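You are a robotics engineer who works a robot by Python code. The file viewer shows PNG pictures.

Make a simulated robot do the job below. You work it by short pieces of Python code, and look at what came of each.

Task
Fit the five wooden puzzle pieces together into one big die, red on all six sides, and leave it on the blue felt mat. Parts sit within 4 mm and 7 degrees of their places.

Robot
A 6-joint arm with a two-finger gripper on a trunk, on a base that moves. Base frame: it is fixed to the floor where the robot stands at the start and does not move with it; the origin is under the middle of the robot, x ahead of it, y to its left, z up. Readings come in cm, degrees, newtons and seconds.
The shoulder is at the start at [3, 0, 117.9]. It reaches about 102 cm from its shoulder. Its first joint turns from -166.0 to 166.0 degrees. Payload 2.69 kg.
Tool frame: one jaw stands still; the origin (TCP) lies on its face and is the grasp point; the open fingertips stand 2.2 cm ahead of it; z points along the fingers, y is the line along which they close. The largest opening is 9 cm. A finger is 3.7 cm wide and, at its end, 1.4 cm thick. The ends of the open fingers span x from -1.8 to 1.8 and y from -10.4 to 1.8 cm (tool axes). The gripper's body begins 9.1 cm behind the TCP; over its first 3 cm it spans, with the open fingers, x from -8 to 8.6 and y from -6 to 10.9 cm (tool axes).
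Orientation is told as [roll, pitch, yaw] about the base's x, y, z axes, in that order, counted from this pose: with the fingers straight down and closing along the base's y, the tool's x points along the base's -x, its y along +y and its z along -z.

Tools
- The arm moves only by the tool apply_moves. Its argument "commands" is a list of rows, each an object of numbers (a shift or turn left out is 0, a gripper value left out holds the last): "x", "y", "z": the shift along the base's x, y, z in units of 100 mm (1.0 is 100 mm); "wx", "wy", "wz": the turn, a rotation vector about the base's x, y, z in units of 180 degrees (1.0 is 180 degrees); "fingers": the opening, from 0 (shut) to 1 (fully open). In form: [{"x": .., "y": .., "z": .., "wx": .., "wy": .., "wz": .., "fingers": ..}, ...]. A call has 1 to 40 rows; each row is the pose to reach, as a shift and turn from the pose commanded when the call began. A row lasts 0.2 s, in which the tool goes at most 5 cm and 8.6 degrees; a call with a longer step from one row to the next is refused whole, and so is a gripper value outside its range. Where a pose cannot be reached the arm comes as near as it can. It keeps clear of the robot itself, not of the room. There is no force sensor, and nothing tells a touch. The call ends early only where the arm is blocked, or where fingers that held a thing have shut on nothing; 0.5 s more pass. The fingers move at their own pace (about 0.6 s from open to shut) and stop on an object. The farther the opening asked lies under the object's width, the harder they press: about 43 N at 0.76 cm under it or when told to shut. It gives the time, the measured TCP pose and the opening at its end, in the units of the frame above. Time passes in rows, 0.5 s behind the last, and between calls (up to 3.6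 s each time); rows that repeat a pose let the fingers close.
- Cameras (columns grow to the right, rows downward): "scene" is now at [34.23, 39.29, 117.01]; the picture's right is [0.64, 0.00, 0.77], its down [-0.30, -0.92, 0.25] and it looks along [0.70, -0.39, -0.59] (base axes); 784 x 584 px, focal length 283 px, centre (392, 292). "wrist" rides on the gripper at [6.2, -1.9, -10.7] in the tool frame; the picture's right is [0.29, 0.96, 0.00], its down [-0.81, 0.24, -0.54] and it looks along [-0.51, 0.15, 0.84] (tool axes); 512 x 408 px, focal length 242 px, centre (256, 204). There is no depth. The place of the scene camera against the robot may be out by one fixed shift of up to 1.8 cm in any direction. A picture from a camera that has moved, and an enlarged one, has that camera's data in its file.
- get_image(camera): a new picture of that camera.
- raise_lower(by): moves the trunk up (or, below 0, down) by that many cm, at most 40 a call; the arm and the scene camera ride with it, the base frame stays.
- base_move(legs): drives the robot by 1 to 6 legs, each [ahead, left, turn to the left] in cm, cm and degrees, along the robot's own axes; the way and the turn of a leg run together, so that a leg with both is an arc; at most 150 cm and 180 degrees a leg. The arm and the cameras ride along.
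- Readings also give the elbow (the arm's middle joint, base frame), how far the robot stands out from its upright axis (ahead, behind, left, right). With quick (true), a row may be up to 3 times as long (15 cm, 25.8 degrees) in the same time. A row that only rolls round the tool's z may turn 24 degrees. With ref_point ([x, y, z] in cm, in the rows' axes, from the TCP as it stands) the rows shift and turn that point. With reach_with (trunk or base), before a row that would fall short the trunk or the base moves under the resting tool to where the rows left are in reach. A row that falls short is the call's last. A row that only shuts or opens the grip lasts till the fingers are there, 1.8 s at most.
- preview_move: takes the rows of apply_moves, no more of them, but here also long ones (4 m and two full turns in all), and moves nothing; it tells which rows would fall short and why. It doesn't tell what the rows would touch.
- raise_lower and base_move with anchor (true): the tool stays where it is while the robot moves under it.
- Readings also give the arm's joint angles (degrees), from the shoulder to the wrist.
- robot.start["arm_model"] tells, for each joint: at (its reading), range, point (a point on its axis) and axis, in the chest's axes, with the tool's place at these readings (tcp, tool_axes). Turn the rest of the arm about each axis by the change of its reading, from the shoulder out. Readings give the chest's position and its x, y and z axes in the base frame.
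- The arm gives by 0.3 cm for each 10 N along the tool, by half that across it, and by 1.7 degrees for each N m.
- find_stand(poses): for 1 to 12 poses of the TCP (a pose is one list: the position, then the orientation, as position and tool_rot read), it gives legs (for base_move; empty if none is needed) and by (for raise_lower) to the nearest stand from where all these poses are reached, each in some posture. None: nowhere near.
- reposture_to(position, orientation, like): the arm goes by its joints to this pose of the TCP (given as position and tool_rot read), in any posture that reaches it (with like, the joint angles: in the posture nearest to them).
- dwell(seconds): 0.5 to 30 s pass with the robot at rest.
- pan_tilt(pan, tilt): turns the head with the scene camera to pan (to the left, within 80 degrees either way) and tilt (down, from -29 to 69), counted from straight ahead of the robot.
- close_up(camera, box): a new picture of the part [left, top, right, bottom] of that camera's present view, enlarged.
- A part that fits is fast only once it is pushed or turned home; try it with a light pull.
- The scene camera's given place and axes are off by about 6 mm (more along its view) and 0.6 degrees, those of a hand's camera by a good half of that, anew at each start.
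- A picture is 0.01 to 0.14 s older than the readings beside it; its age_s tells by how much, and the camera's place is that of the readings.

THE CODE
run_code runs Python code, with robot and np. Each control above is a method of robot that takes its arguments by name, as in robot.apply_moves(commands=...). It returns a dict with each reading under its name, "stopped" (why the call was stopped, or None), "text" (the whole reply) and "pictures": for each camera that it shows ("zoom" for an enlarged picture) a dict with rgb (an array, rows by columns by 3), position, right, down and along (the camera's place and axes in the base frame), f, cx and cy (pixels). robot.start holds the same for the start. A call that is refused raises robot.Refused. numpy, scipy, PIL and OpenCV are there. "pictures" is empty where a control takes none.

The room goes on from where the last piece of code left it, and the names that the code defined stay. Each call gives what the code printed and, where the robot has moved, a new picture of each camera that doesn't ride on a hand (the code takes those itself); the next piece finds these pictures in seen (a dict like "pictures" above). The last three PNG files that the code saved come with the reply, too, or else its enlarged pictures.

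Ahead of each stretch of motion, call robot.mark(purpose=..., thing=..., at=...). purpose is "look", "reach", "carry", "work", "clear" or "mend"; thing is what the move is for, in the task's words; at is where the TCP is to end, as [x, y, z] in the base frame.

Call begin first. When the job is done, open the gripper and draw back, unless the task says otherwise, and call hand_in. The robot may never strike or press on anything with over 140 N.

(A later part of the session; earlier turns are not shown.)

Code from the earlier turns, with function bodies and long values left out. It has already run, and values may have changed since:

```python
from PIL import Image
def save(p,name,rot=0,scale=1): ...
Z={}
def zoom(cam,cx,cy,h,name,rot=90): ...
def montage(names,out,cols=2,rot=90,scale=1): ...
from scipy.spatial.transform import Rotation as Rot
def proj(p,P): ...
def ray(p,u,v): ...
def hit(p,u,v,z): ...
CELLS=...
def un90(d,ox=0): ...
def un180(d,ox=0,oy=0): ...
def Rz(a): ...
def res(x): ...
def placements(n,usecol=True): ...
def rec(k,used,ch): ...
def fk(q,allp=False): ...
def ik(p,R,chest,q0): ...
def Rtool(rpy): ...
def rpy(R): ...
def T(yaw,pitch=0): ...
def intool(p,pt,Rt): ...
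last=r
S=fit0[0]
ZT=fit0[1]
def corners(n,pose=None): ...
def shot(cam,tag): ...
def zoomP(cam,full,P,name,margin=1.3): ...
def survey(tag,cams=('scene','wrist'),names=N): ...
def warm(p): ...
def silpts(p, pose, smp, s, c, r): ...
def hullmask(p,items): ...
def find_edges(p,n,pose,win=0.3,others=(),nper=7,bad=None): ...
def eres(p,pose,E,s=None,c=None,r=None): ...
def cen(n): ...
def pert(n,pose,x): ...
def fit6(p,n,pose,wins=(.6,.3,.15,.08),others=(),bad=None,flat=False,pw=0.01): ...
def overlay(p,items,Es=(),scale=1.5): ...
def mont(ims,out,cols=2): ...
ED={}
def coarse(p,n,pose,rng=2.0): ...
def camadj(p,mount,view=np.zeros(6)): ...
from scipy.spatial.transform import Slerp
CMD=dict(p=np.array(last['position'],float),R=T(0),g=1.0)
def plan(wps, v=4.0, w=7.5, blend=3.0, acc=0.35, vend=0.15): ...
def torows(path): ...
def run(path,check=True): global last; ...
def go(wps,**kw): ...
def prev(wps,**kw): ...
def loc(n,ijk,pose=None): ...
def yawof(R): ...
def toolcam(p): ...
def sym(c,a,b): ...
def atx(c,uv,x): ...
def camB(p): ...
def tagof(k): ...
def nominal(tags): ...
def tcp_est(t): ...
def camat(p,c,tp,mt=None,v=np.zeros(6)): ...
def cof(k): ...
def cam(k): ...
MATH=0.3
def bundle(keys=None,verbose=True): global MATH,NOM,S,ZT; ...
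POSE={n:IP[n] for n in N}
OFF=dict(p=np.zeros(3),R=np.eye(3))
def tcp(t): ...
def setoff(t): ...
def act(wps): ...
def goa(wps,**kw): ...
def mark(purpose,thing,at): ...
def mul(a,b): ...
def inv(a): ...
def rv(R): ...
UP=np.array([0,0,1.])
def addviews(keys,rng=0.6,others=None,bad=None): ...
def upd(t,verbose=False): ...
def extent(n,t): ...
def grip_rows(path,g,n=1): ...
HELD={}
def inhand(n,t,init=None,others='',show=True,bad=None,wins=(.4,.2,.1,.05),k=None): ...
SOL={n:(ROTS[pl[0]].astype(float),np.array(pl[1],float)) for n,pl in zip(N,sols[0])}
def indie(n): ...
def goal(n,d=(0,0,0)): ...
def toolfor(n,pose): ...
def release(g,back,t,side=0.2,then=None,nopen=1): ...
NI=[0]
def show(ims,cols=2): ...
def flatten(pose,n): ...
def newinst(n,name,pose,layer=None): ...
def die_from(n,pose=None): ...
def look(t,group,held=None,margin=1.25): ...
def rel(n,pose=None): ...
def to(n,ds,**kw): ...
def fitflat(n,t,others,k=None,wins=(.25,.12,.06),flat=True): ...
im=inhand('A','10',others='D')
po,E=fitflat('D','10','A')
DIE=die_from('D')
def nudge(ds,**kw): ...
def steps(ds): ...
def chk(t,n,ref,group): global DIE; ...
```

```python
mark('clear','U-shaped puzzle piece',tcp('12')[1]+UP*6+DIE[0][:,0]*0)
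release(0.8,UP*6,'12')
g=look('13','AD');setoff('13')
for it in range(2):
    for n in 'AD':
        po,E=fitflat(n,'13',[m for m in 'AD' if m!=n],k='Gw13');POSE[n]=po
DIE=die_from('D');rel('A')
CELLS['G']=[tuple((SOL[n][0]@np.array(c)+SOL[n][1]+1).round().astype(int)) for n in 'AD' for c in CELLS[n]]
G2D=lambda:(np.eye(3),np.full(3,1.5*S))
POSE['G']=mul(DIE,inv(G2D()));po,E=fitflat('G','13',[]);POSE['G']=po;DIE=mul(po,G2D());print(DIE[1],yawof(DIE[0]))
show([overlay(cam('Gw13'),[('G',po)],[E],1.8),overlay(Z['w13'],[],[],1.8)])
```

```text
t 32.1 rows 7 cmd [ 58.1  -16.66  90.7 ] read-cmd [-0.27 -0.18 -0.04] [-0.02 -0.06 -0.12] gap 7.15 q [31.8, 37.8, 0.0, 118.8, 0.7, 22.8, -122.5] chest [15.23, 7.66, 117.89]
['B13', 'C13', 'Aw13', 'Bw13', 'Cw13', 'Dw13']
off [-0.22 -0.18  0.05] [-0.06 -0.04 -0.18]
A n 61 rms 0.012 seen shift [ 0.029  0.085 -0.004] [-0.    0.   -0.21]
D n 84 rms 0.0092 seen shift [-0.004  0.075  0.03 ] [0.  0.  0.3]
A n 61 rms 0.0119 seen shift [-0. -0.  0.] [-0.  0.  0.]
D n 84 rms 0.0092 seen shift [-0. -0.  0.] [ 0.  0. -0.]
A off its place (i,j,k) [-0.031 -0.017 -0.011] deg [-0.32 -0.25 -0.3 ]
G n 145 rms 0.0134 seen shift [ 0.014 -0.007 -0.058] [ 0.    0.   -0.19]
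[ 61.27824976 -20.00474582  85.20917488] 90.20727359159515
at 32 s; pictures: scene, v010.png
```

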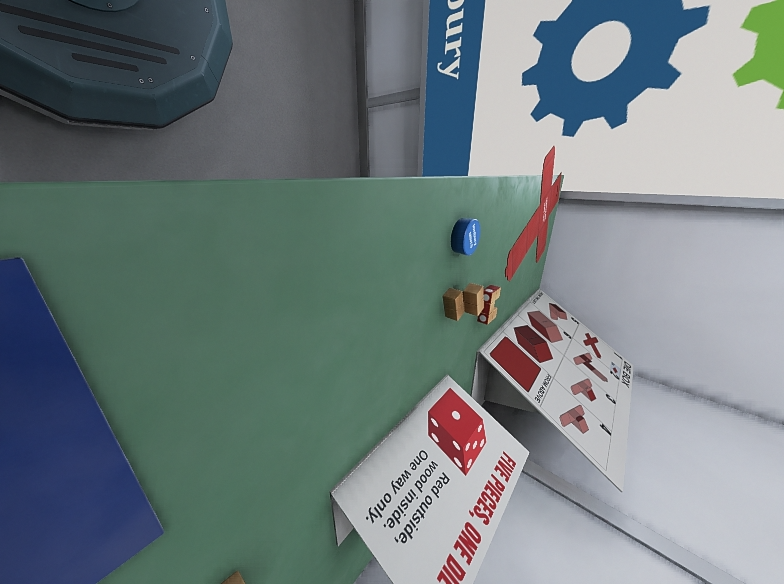

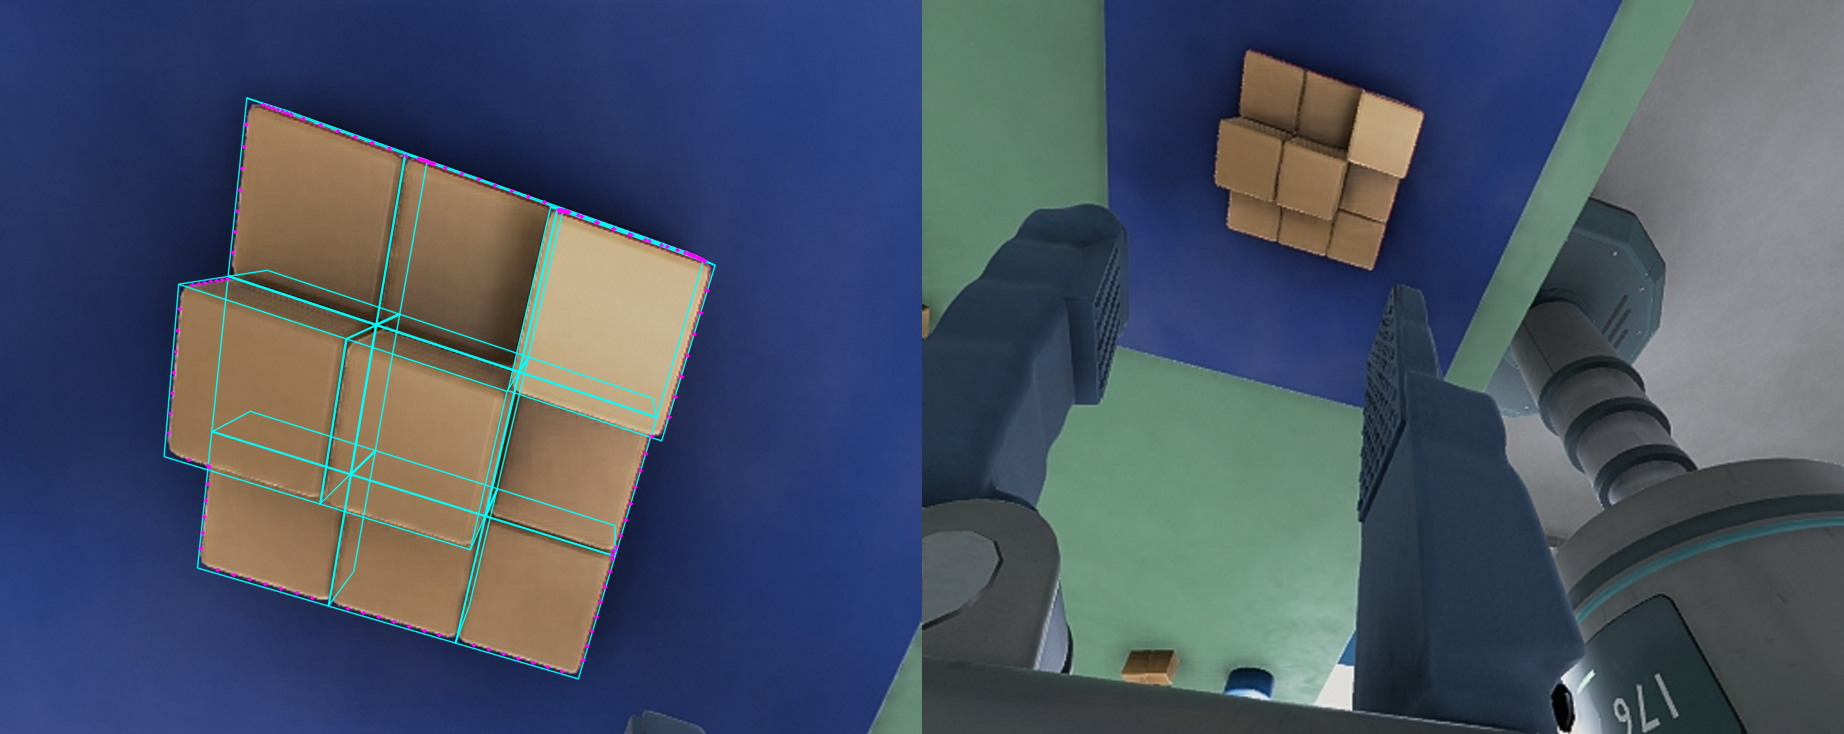

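```python
def boxpts(lo,hi,st):
    ax=[np.linspace(l,h,max(2,int((h-l)/st)+2)) for l,h in zip(lo,hi)]
    P=np.stack(np.meshgrid(*ax,indexing='ij'),-1).reshape(-1,3)
    return P[((P==np.array(lo))|(P==np.array(hi))).any(1)]
FIX=np.r_[boxpts((-1.85,0,-3.5),(1.85,1.8,2.2),.25),boxpts((-2,0,-9),(2,3,-3.5),.6)]
MOV=boxpts((-1.85,-1.8,0),(1.85,0,11.4),.25)
BODY=np.r_[boxpts((-8,-6,-14),(8.6,10.9,-9.1),1),boxpts((-9.7,3,-14),(-5,11.6,-8.2),1),boxpts((-6,-6,-30),(6,6,-14),1.5)]
def movpts(g):
    a=np.arcsin((g*9-4.05)/9.3);return MOV@Rot.from_rotvec([a,0,0]).as_matrix().T+[0,-4.05,-9.2]
def sdbox(P,lo,hi):
    q=np.maximum(np.array(lo)-P,P-np.array(hi));return np.linalg.norm(np.maximum(q,0),axis=1)+np.minimum(q.max(1),0)
def sdpiece(P,n,pose=None):
    R,t=pose or POSE[n];L=(P-t)@R;return np.min([sdbox(L,np.array(c)*S,np.array(c)*S+S) for c in CELLS[n]],0)
def tri(*obs_):
    A=np.zeros((3,3));b=np.zeros(3)
    for p,u,v in obs_:
        d=ray(p,u,v);M=np.eye(3)-np.outer(d,d);A+=M;b+=M@p['position']
    return np.linalg.solve(A,b)
MINT=tri((cam('s0'),323,267),(cam('s1'),227,362),(cam('s9'),512,243));print('mint top',MINT.round(1))
print('sign top',tri((cam('s0'),487,242),(cam('s1'),445,306)).round(1),tri((cam('s0'),474,348),(cam('s1'),437,415)).round(1),'foot',hit(cam('s1'),359,296,ZT).round(1),hit(cam('s1'),363,402,ZT).round(1),'board',hit(cam('s1'),361,230,ZT).round(1),hit(cam('s1'),353,0,ZT).round(1))
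OBS=dict(table=((49.5,-48,70),(105,100,ZT)),mat=((52.5,-32.6,70),(69.7,-8.5,ZT+.32)),mint=(MINT-[2.7,2.7,5],MINT+[2.7,2.7,.1]),sign=((79.5,2,70),(90,27.5,97)),board=((81.3,38,70),(100,100,125)))
def clearance(path,pieces,held=None):
    best={}
    for i,(p,R,g) in enumerate(path):
        p=p+OFF['p'];R=OFF['R']@R
        parts=dict(fix=FIX,mov=movpts(g),body=BODY)
        if held: parts['held']=np.concatenate([boxpts(np.array(c)*S,np.array(c)*S+S,.5) for c in CELLS[held]])@HELD[held][0].T+HELD[held][1]
        for pn,P in parts.items():
            W=P@R.T+p
            for on in list(OBS)+list(pieces):
                d=(sdbox(W,*OBS[on]) if on in OBS else sdpiece(W,on)).min()
                if d<best.get((pn,on),(3,))[0]: best[pn,on]=(round(float(d),2),i)
    print(len(path),'rows; clearances under 3 cm:',best)
yC=yawof(POSE['C'][0]);RC1=T(yC+90,-45);zc=RC1[:,2]
pC1=loc('C',(-.2,1,1))-zc*1.9;pre=pC1-zc*4.0
R0_,p0=tcp('13')
wp=act([((p0+pre)/2+UP*3,T(100,-22),0.7),(pre-zc*4,RC1,0.62),(pre,RC1,0.62)])
clearance(plan(wp+act([(pC1,RC1,0.6)]),blend=8),'ABCDE');prev(wp+act([(pC1,RC1,0.6)]),blend=8)
ch=np.array(last['chest position']);q=last['joint angles']
for p,R,g in plan(wp+act([(pC1,RC1,0.6)]),blend=8)[::3]:
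    q,e=ik(p,R,ch,q);print(p.round(1),q.round(0))
```

```text
mint top [57.8 26.6 83.6]
sign top [87.  26.6 95.8] [87.2  2.5 95.7] foot [80.9 26.6 81.9] [80.2  2.5 81.9] board [82.2 38.1 81.9] [82.8 66.9 81.9]
14 rows; clearances under 3 cm: {('body', 'sign'): (2.36, 11), ('fix', 'table'): (0.48, 13), ('fix', 'C'): (0.4, 13), ('mov', 'table'): (0.56, 13), ('mov', 'C'): (1.07, 13), ('fix', 'mint'): (1.95, 13)}
every row is in reach
[ 58.4 -15.3  90.8] [  30.   38.    0.  119.    4.   24. -124.]
[60.5 -5.2 91.7] [  23.   38.    0.  118.   22.   33. -138.]
[63.1  5.9 91.9] [  14.   42.    0.  114.   36.   44. -147.]
[66.4 16.9 91. ] [   6.   51.    0.  103.   47.   58. -152.]
[65.1 23.4 85.6] [   0.   58.    0.  103.   56.   54. -157.]
at 32 s; pictures: scene
```

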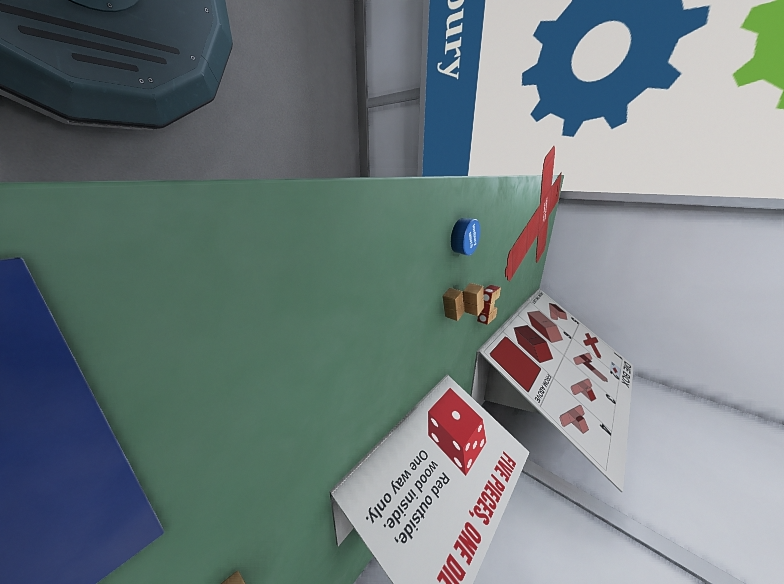

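```python
mark('reach','twisted wooden puzzle piece',pC1)
go(wp,blend=8)
g=survey('14');print(g)
show([overlay(cam(k),[(k[0],POSE[k[0]])],scale=1) for k in g]+[Z['w14']['rgb']],3)
```

```text
t 35.9 rows 13 cmd [65.91 21.07 88.04] read-cmd [-0.22 -0.2   0.33] [ 0.1  -0.21 -0.02] gap 5.7 q [3.1, 53.8, 0.0, 104.0, 52.1, 56.2, -155.6] chest [15.37, 7.96, 117.81]
['B14', 'Bw14', 'Cw14']
at 36 s; pictures: scene
```

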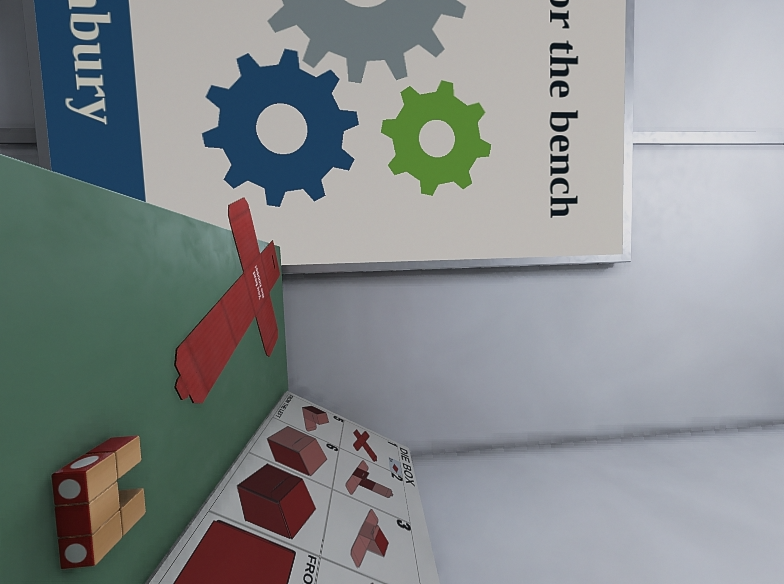

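```python
def show(ims,cols=2):
    NI[0]+=1;fn='v%03d.png'%NI[0];mont(ims,fn,cols);im=Image.open(fn)
    if max(im.size)>1900: im.thumbnail((1900,1900),Image.LANCZOS);im.save(fn)
addviews(['Cw14','B14']);upd('14',True);extent('C','14')
show([overlay(cam(k),[(k[0],POSE[k[0]])],[ED[k]],scale=s) for k,s in [('Cw14',1.5),('B14',1)]]+[overlay(Z['w14'],[],[],1.5)],2)
```

```text
Cw14 87 0.0081; B14 81 0.0032; 
S,ZT,c,r,mat [ 1.998 82.006  0.005  0.145  0.327] [0.001 0.072 0.001 0.004 0.024] rms 0.4
wcam [  6.3   -1.76 -10.75] [0.02 0.02 0.07] [ 0.06  0.06 -0.18] s [-1.03  0.25  0.51] b [-0.78 -0.43 -0.07]
A [56.21 43.83 82.01] 11.43
B [69.   36.46 82.01] -1.04
C [65.35 23.09 82.01] 19.03
D [55.26 14.91 82.01] -55.76
Dm [ 58.36 -23.01  82.33] 0.43
E [ 77.37 -12.05  82.01] -14.84
3 [0.01 0.05 0.01] [-0.01  0.    0.05]
4 [-0.01  0.02  0.02] [-0.   -0.03 -0.02]
5 [-0.   -0.04 -0.02] [-0.05  0.03 -0.03]
6 [ 0.02 -0.01 -0.04] [-0.02  0.02  0.  ]
7 [-0.   -0.03 -0.  ] [-0.01  0.    0.03]
9 [-0.03  0.02  0.01] [-0.01  0.04 -0.  ]
view [ 0.   -0.01  0.02] [0.01 0.01 0.  ]
off [-0.22 -0.28  0.36] [ 0.02 -0.21 -0.09]
C in tool [-2.73 -4.43  4.72] [ 2.93 -0.42  8.97]
at 36 s; pictures: v012.png
```

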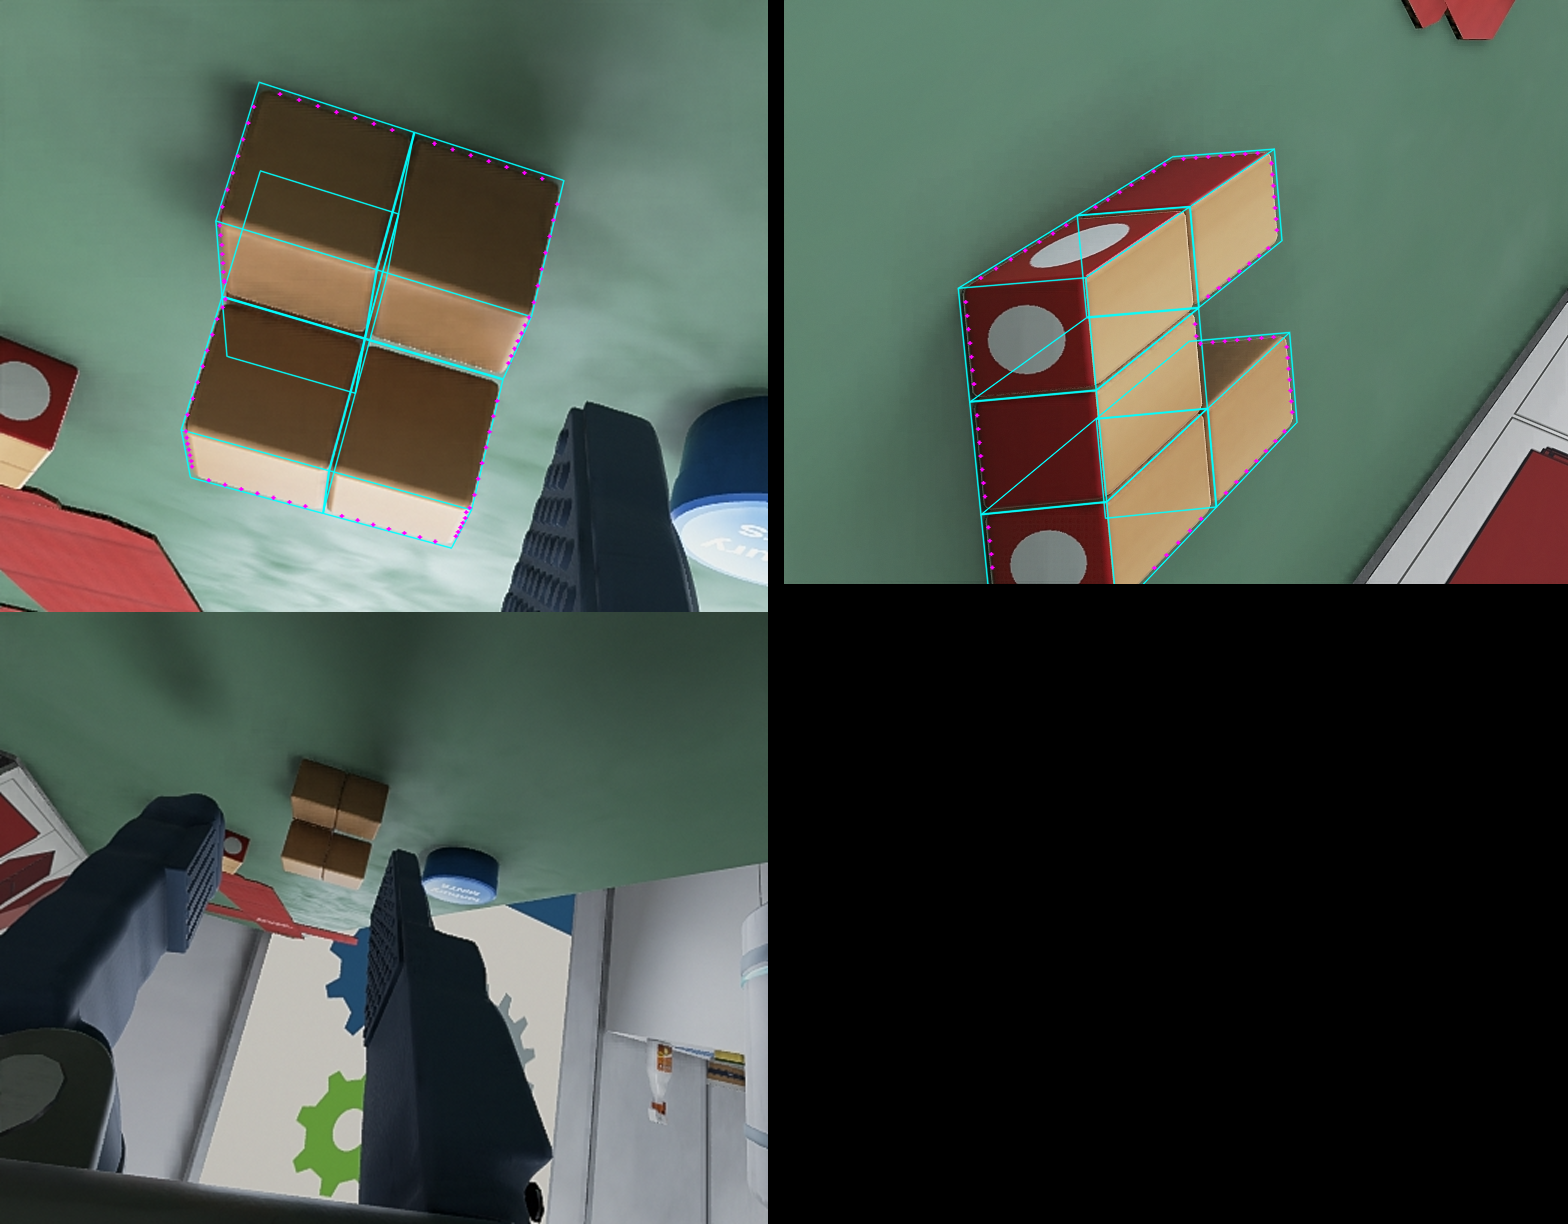

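```python
dsh=np.array([0.04,0,ZT+MATH+1.5*S-DIE[1][2]]);DIE=(DIE[0],DIE[1]+dsh)
for n in 'AD': POSE[n]=goal(n)
POSE['G']=mul(DIE,inv(G2D()))
yC=yawof(POSE['C'][0]);RC1=T(yC+90,-45);zc=RC1[:,2]
pC1=loc('C',(-.09,1,1))-zc*1.8
run(grip_rows(plan(act([(pC1,RC1,0.56)]),v=2.0),0.37))
g=survey('15');print(g);extent('C','15')
im=inhand('C','15');setoff('15');show([im,overlay(Z['w15'],[],[],2)])
```

```text
t 38.4 rows 6 cmd [65.17 23.99 84.91] read-cmd [-0.11 -0.19  0.25] [ 0.09 -0.11 -0.16] gap 3.89 q [0.0, 57.7, 0.0, 103.4, 56.2, 53.6, -157.7] chest [15.36, 7.98, 117.81]
['B15', 'Bw15', 'Cw15']
C in tool [-2.99 -4.08  0.3 ] [ 2.67 -0.07  4.55]
C n 54 rms 0.0119 rot in tool [  0.76 -44.39  -0.35] world tilt [-0.64  0.35] lowest 81.98
C in tool [-3.   -4.02  0.29] [2.66 0.04 4.57]
off [-0.1 -0.3  0.2] [ 0.06 -0.08 -0.1 ]
at 38 s; pictures: scene, v013.png
```

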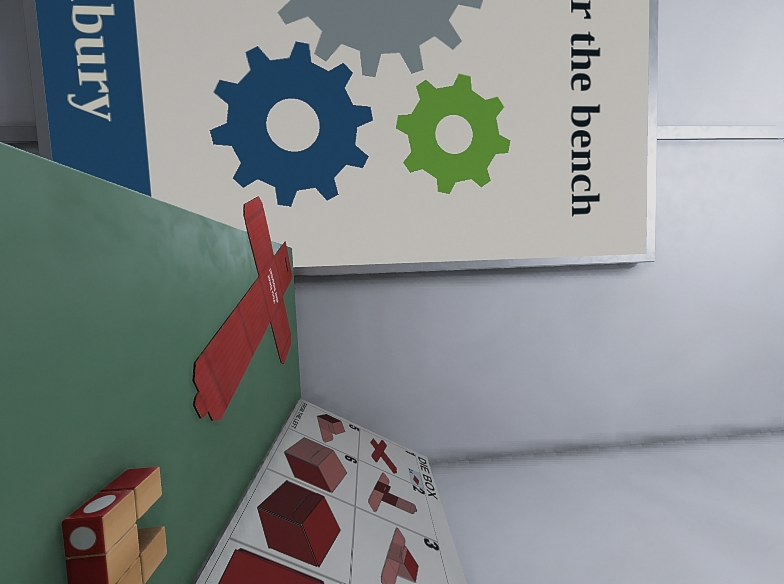

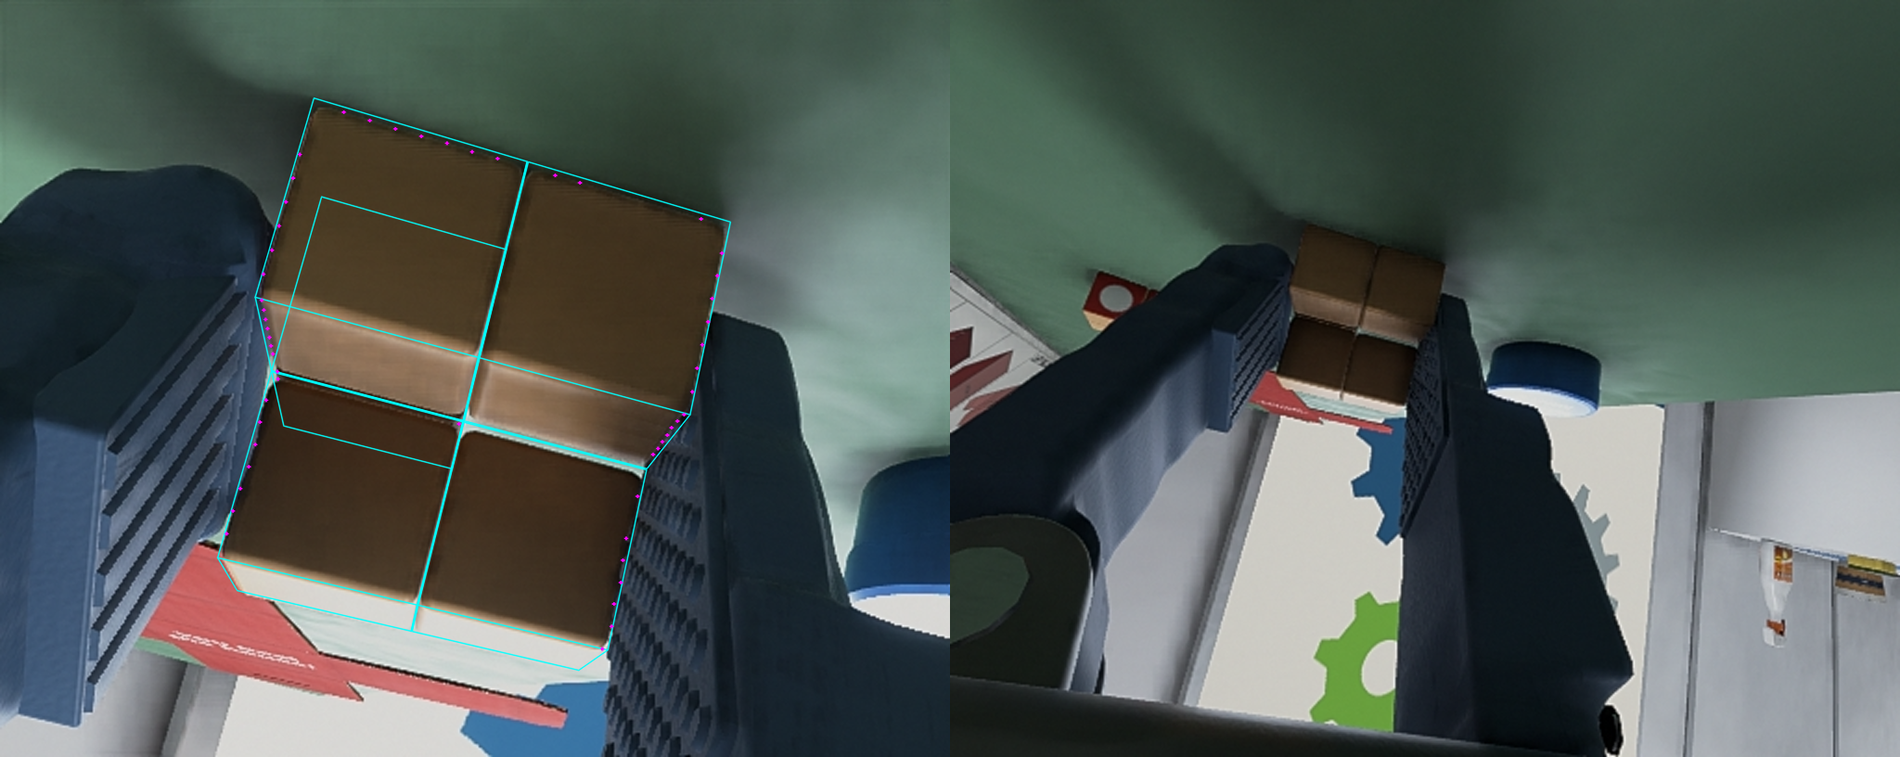

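```python
def Rx(a): return Rot.from_euler('x',a,degrees=True).as_matrix()
def rest(n,R,xy,z):
    P=corners(n,(R,np.zeros(3)));c=(P.min(0)+P.max(0))/2
    return R,np.array([xy[0]-c[0],xy[1]-c[1],z-P[:,2].min()])
CI=rest('C',Rx(-90),(65,5),ZT)
Rg,pg=toolfor('C',CI);print(pg,rpy(Rg))
R0_,p0=tcp('15')
def mid(Ra,Rb,f): return Slerp([0,1],Rot.from_matrix([Ra,Rb]))(f).as_matrix()
wp=act([(p0+UP*3,mid(R0_,Rg,.04),None),(pg+UP*3,mid(R0_,Rg,.96),None),(pg+UP*.3,Rg,None)])
path=plan(wp);clearance(path,'ABDE','C');prev(wp)
q=last['joint angles']
for p,R,g in path[::4]+[path[-1],(pg,T(90,0),0),(pg,T(90,-45),0)]:
    q,e=ik(p,R,ch,q);print(p.round(1),q.round(0))
mark('carry','twisted puzzle piece, first quarter turn',pg)
go(wp)
g=look('16','C','C');im=inhand('C','16');setoff('16');show([im,overlay(Z['w16'],[],[],2)])
```

```text
[63.04722138  6.11869997 85.38942131] [ 0.78015384 44.38872981 89.94938389]
16 rows; clearances under 3 cm: {('fix', 'table'): (0.9, 15), ('fix', 'mint'): (2.6, 0), ('mov', 'table'): (0.78, 15), ('body', 'sign'): (2.65, 0), ('held', 'table'): (0.38, 15), ('body', 'table'): (2.87, 15)}
every row is in reach
[65.2 24.  86.2] [  -1.   56.    0.  104.   55.   53. -155.]
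[64.6 19.3 88. ] [  -5.   46.    0.  111.   34.   34. -129.]
[64.  13.4 88.1] [-11.  43.   0. 115. -17.  28. -71.]
[63.3  7.5 88.2] [-17.  48.   0. 115. -53.  44. -27.]
[63.2  6.4 85.5] [-19.  55.   0. 112. -59.  50. -17.]
[63.   6.1 85.4] [  2.  44.   0. 120.  -0.  16. -91.]
[63.   6.1 85.4] [  22.   56.    0.  111.   57.   51. -163.]
t 42.8 rows 16 cmd [63.15  6.42 85.49] read-cmd [-0.16 -0.31  0.19] [-0.15  0.    0.07] gap 3.89 q [-18.4, 54.3, 0.0, 112.8, -59.9, 50.0, -16.6] chest [15.36, 7.96, 117.94]
['Cw16']
C n 85 rms 0.0127 rot in tool [ 0.49 44.73  0.13] world tilt [ 0.35 -0.67] lowest 82.25
C in tool [-2.99 -4.    0.27] [2.67 0.04 4.53]
off [-0.18 -0.24  0.14] [-0.15  0.02  0.08]
at 43 s; pictures: scene, v014.png
```

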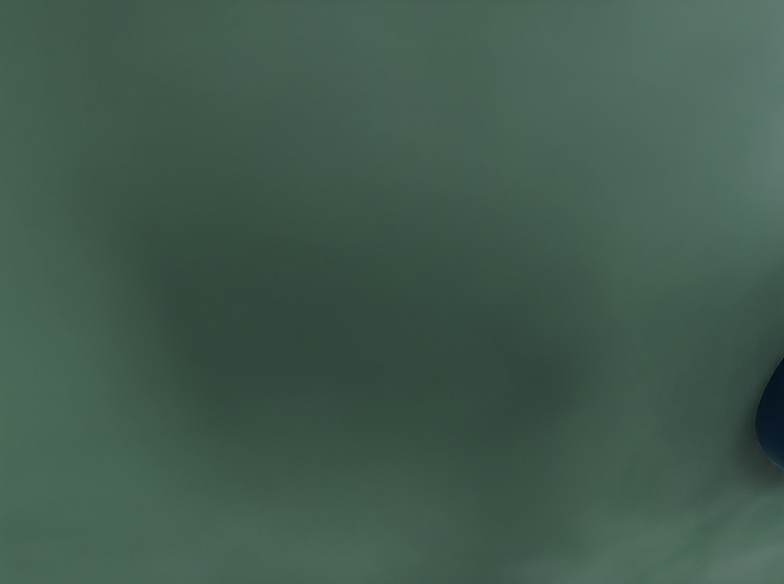

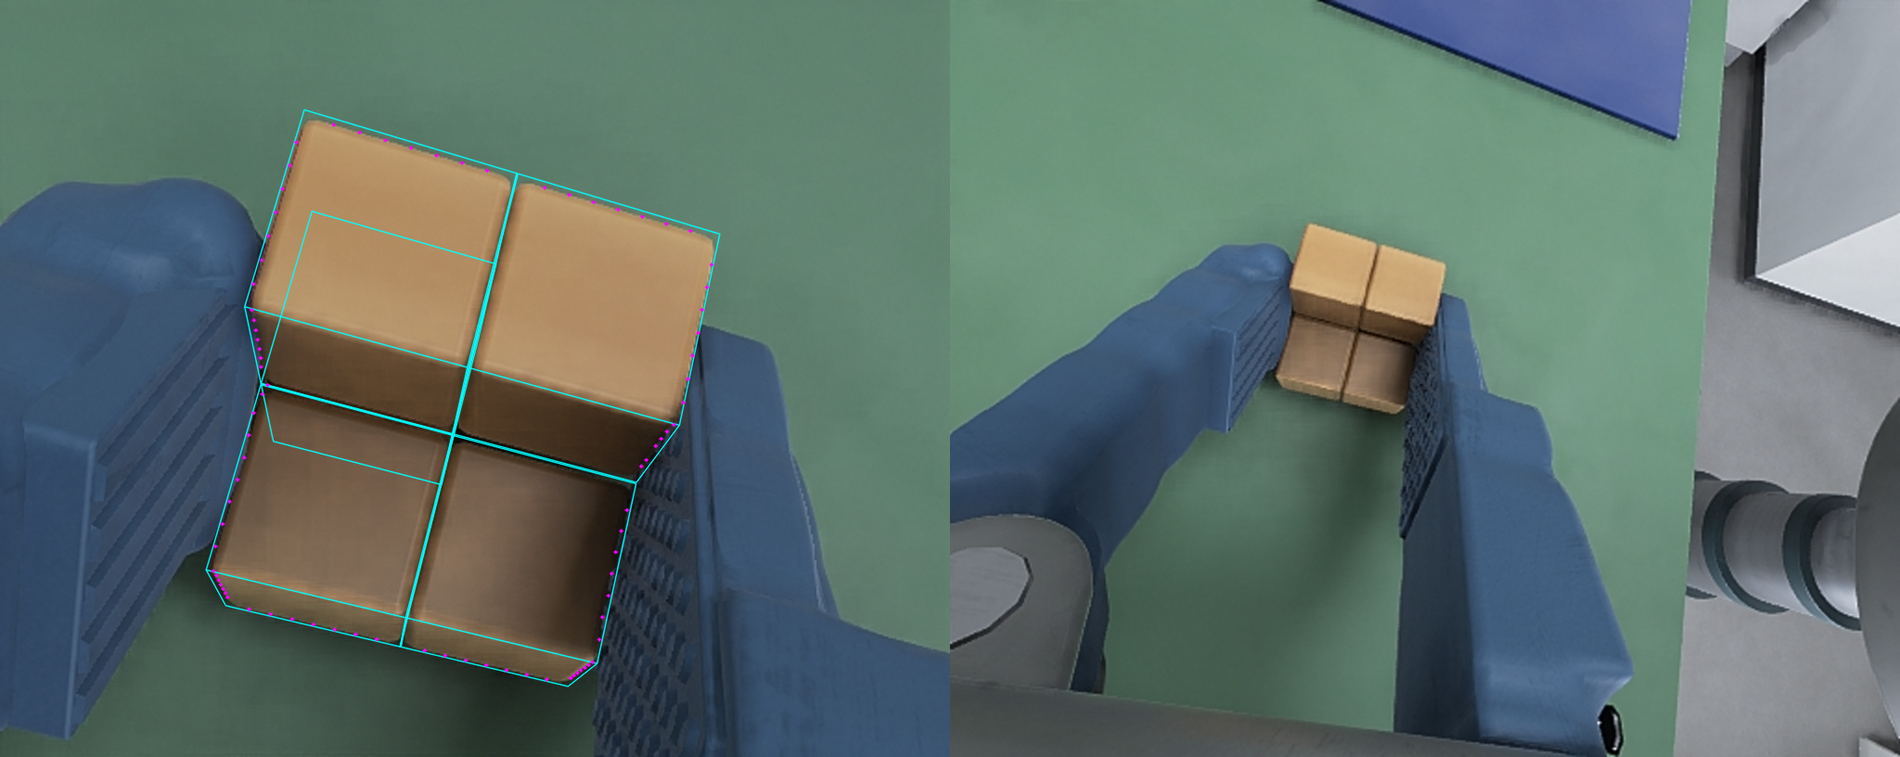

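```python
Rd=T(0,45);TD=(Rd,np.array([0.1,S/2,S/2+0.15])-Rd@np.array([-1.85,0,2.2]))
HC2=mul(inv(TD),indie('C'))
f=flatten(POSE['C'],'C');CI=(f[0],f[1]+UP*(ZT-corners('C',f)[:,2].min()))
Rg,pg=toolfor('C',CI)
mark('carry','twisted puzzle piece, first quarter turn',pg)
run(grip_rows(plan(act([(pg,Rg,None)]),v=0.6),0.62))
POSE['C']=CI
R2,p2=mul(CI,inv(HC2));print(p2,rpy(R2));yv=R2[:,1]
cc=loc('C',(0,1,1))
wp=act([(pg+yv*.4-Rg[:,2]*.3,Rg,0.62),(pg+yv*.6-Rg[:,2]*2.5+UP*1,mid(Rg,R2,.12),None),(cc+yv*.6+UP*6,mid(Rg,R2,.5),None),(p2+yv*.4-R2[:,2]*3,R2,None)])
path=plan(wp,blend=4);clearance(path,'ABCDE');prev(wp,blend=4)
mark('reach','twisted puzzle piece, second grip',p2)
run(path)
g=survey('17');print(g);setoff('17')
po,E=fitflat('C','17',[],wins=(.5,.25,.12,.06));POSE['C']=po;extent('C','17');print(corners('C')[:,2].min())
show([overlay(cam('Cw17'),[('C',po)],[E],1.8),overlay(Z['w17'],[],[],1.8)])
```

```text
t 43.9 rows 4 cmd [63.14  6.44 85.19] read-cmd [-0.09 -0.29  0.07] [-0.18 -0.   -0.08] gap 5.57 q [-18.7, 54.9, 0.0, 112.6, -60.5, 50.3, -15.4] chest [15.35, 7.97, 117.94]
[62.91564807  2.0692507  85.35026939] [  0.00001443 -45.00001956  89.96149507]
15 rows; clearances under 3 cm: {('fix', 'table'): (1.12, 0), ('fix', 'C'): (0.39, 0), ('mov', 'table'): (1.21, 0), ('mov', 'C'): (1.34, 0)}
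every row is in reach
t 48.0 rows 15 cmd [62.7   0.19 87.33] read-cmd [-0.26 -0.26 -0.04] [0.15 0.09 0.08] gap 5.57 q [29.1, 53.9, 0.0, 107.7, 48.5, 56.0, -160.7] chest [15.27, 7.69, 117.82]
['B17', 'Bw17', 'Cw17']
off [-0.24 -0.28  0.03] [0.21 0.08 0.08]
C n 63 rms 0.006 seen shift [ 0.055  0.01  -0.048] [-0.    0.   -0.15]
C in tool [-2.64 -4.52  3.25] [ 1.61 -0.5   8.91]
81.95725028340631
at 48 s; pictures: scene, v015.png
```

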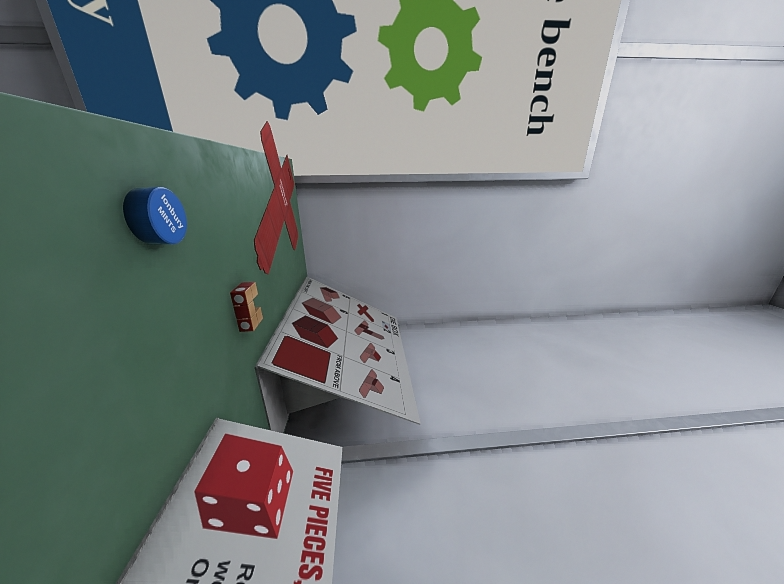

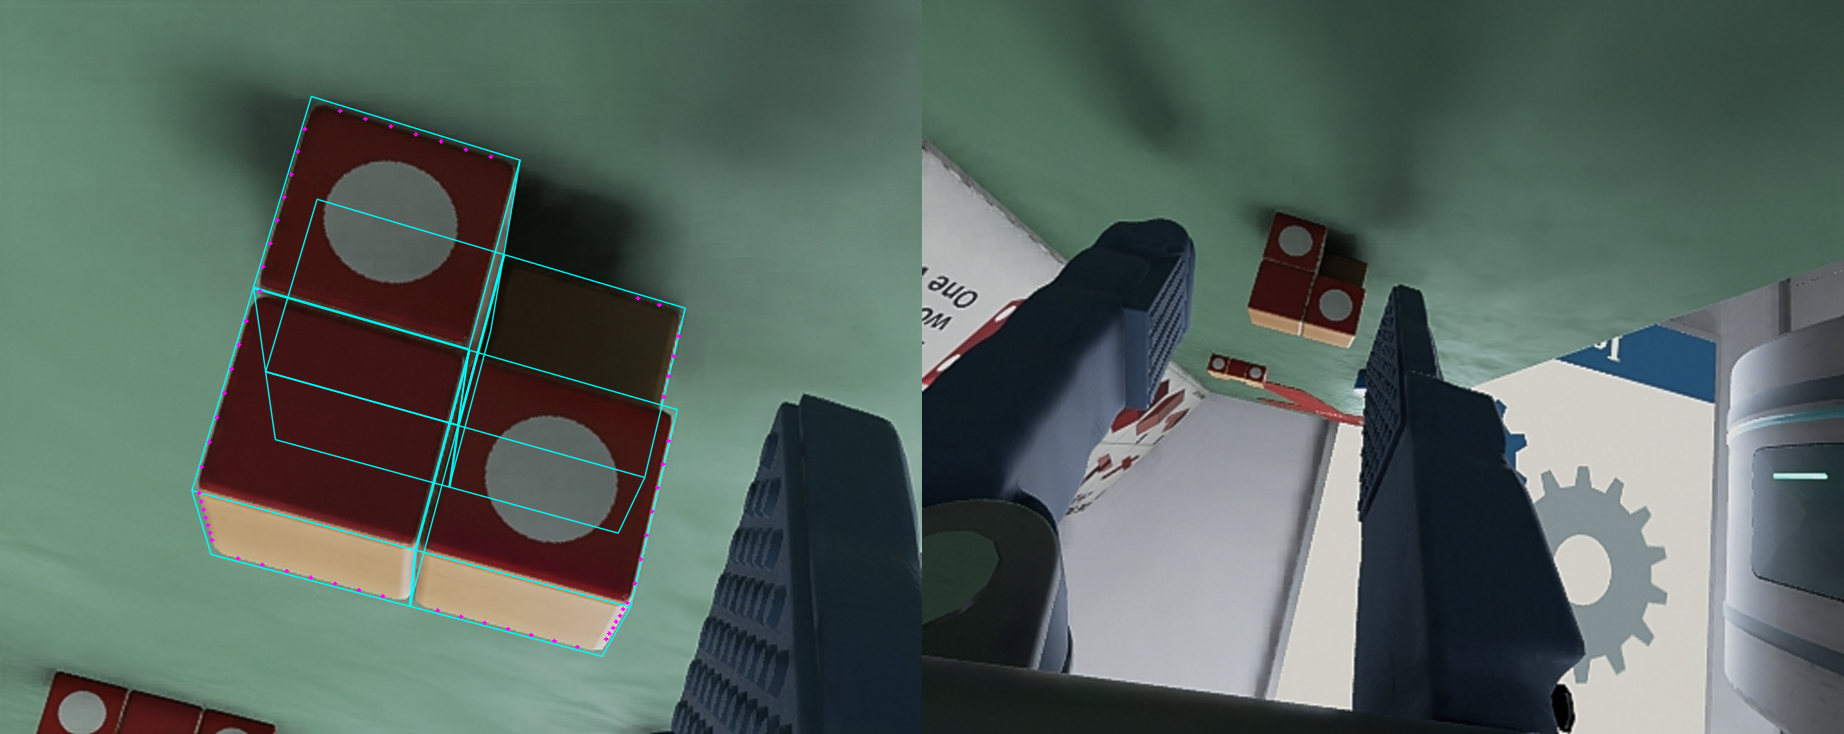

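```python
R2,p2=mul(POSE['C'],inv(HC2));p2=p2+R2[:,1]*0.15+UP*0.03
path=plan(act([(p2,R2,0.56)]),v=1.6);clearance(path,'ABCDE')
run(grip_rows(path,0.38))
g=survey('18');print(g);extent('C','18')
im=inhand('C','18');setoff('18');show([im,overlay(Z['w18'],[],[],2)])
d=mul(indie('C'),inv(HELD['C']));print('finger corner in die',d[0]@[-1.85,0,2.2]+d[1],rpy(d[0]))
```

```text
5 rows; clearances under 3 cm: {('fix', 'table'): (0.55, 4), ('fix', 'C'): (0.15, 4), ('mov', 'table'): (0.59, 4), ('mov', 'C'): (0.91, 4)}
t 50.0 rows 6 cmd [63.05  2.36 85.3 ] read-cmd [-0.15 -0.18  0.11] [ 0.11 -0.06 -0.17] gap 3.83 q [26.7, 55.8, 0.0, 108.5, 52.3, 53.2, -162.7] chest [15.28, 7.7, 117.82]
['B18', 'Bw18', 'Cw18']
C in tool [-2.52 -4.09  0.31] [ 1.72 -0.07  5.98]
C n 61 rms 0.0155 rot in tool [  0.73 -44.82   0.48] world tilt [0.06 0.25] lowest 82.03
C in tool [-2.58 -4.01  0.22] [1.72 0.05 5.9 ]
off [-0.18 -0.26  0.09] [ 0.13 -0.03 -0.14]
finger corner in die [0.10892237 0.98355501 1.13183649] [ 1.17424343 44.81417322  0.99160955]
at 50 s; pictures: scene, v016.png
```

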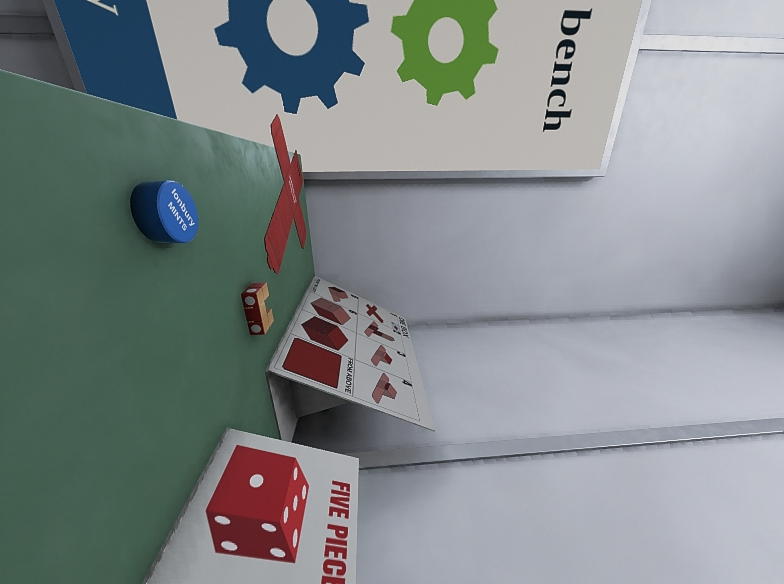

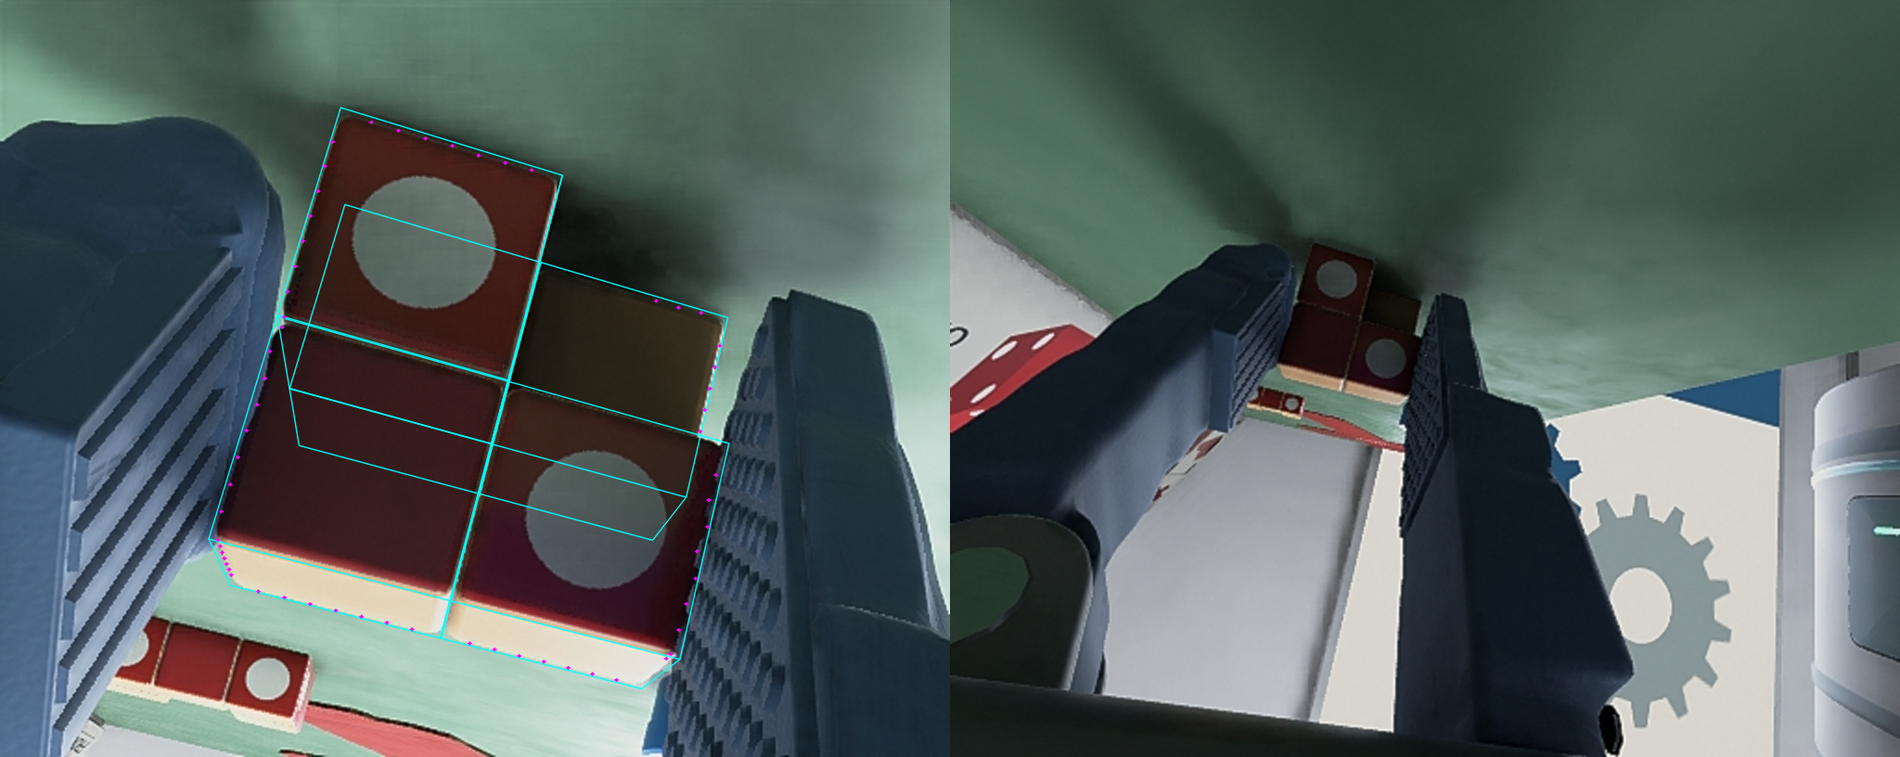

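```python
Rg,pg=toolfor('C',goal('C',(-.6,-.45,1.6)));R0_,p0=tcp('18')
wp=act([(p0+UP*5.5,mid(R0_,Rg,.15),None),(pg+UP*2.2+DIE[0][:,0]*3,mid(R0_,Rg,.95),None),(pg+UP*1.6,Rg,None),(pg,Rg,None)])
path=plan(wp);clearance(path,'ABDE','C');prev(wp)
mark('carry','twisted puzzle piece onto the die',toolfor('C',goal('C'))[1])
run(path)
g=look('19','ACD','C');setoff('19')
im=inhand('C','19',others='G',wins=(.3,.15,.06));po,E=fitflat('G','19','C');POSE['G']=po;DIE=mul(po,G2D());rel('C')
show([im,overlay(cam('Gw19'),[('G',po)],[E],2)])
```

```text
15 rows; clearances under 3 cm: {('fix', 'table'): (1.67, 0), ('mov', 'table'): (1.61, 0), ('held', 'table'): (0.95, 0), ('held', 'A'): (0.6, 14), ('held', 'D'): (0.45, 14), ('fix', 'A'): (2.31, 14), ('fix', 'D'): (1.73, 14), ('mov', 'A'): (1.69, 14), ('mov', 'D'): (2.44, 14)}
every row is in reach
t 53.5 rows 15 cmd [ 61.01 -20.    90.83] read-cmd [-0.16 -0.13  0.13] [-0.35 -0.02  0.14] gap 3.83 q [14.5, 45.5, 0.0, 121.4, -91.1, 43.4, -19.6] chest [15.39, 7.71, 117.8]
['Aw19', 'Cw19', 'Dw19']
off [-0.15 -0.18  0.15] [-0.25  0.03  0.15]
C n 48 rms 0.0106 rot in tool [  1.13 -44.96   0.32] world tilt [-0.25  0.24] lowest 86.08
C in tool [-2.52 -4.01  0.12] [1.77 0.08 5.84]
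G n 58 rms 0.0039 seen shift [-0.043 -0.024  0.015] [-0.   -0.   -0.12]
C off its place (i,j,k) [-0.477 -0.522  1.747] deg [-0.25  0.24  0.71]
at 53 s; pictures: scene, v017.png
```

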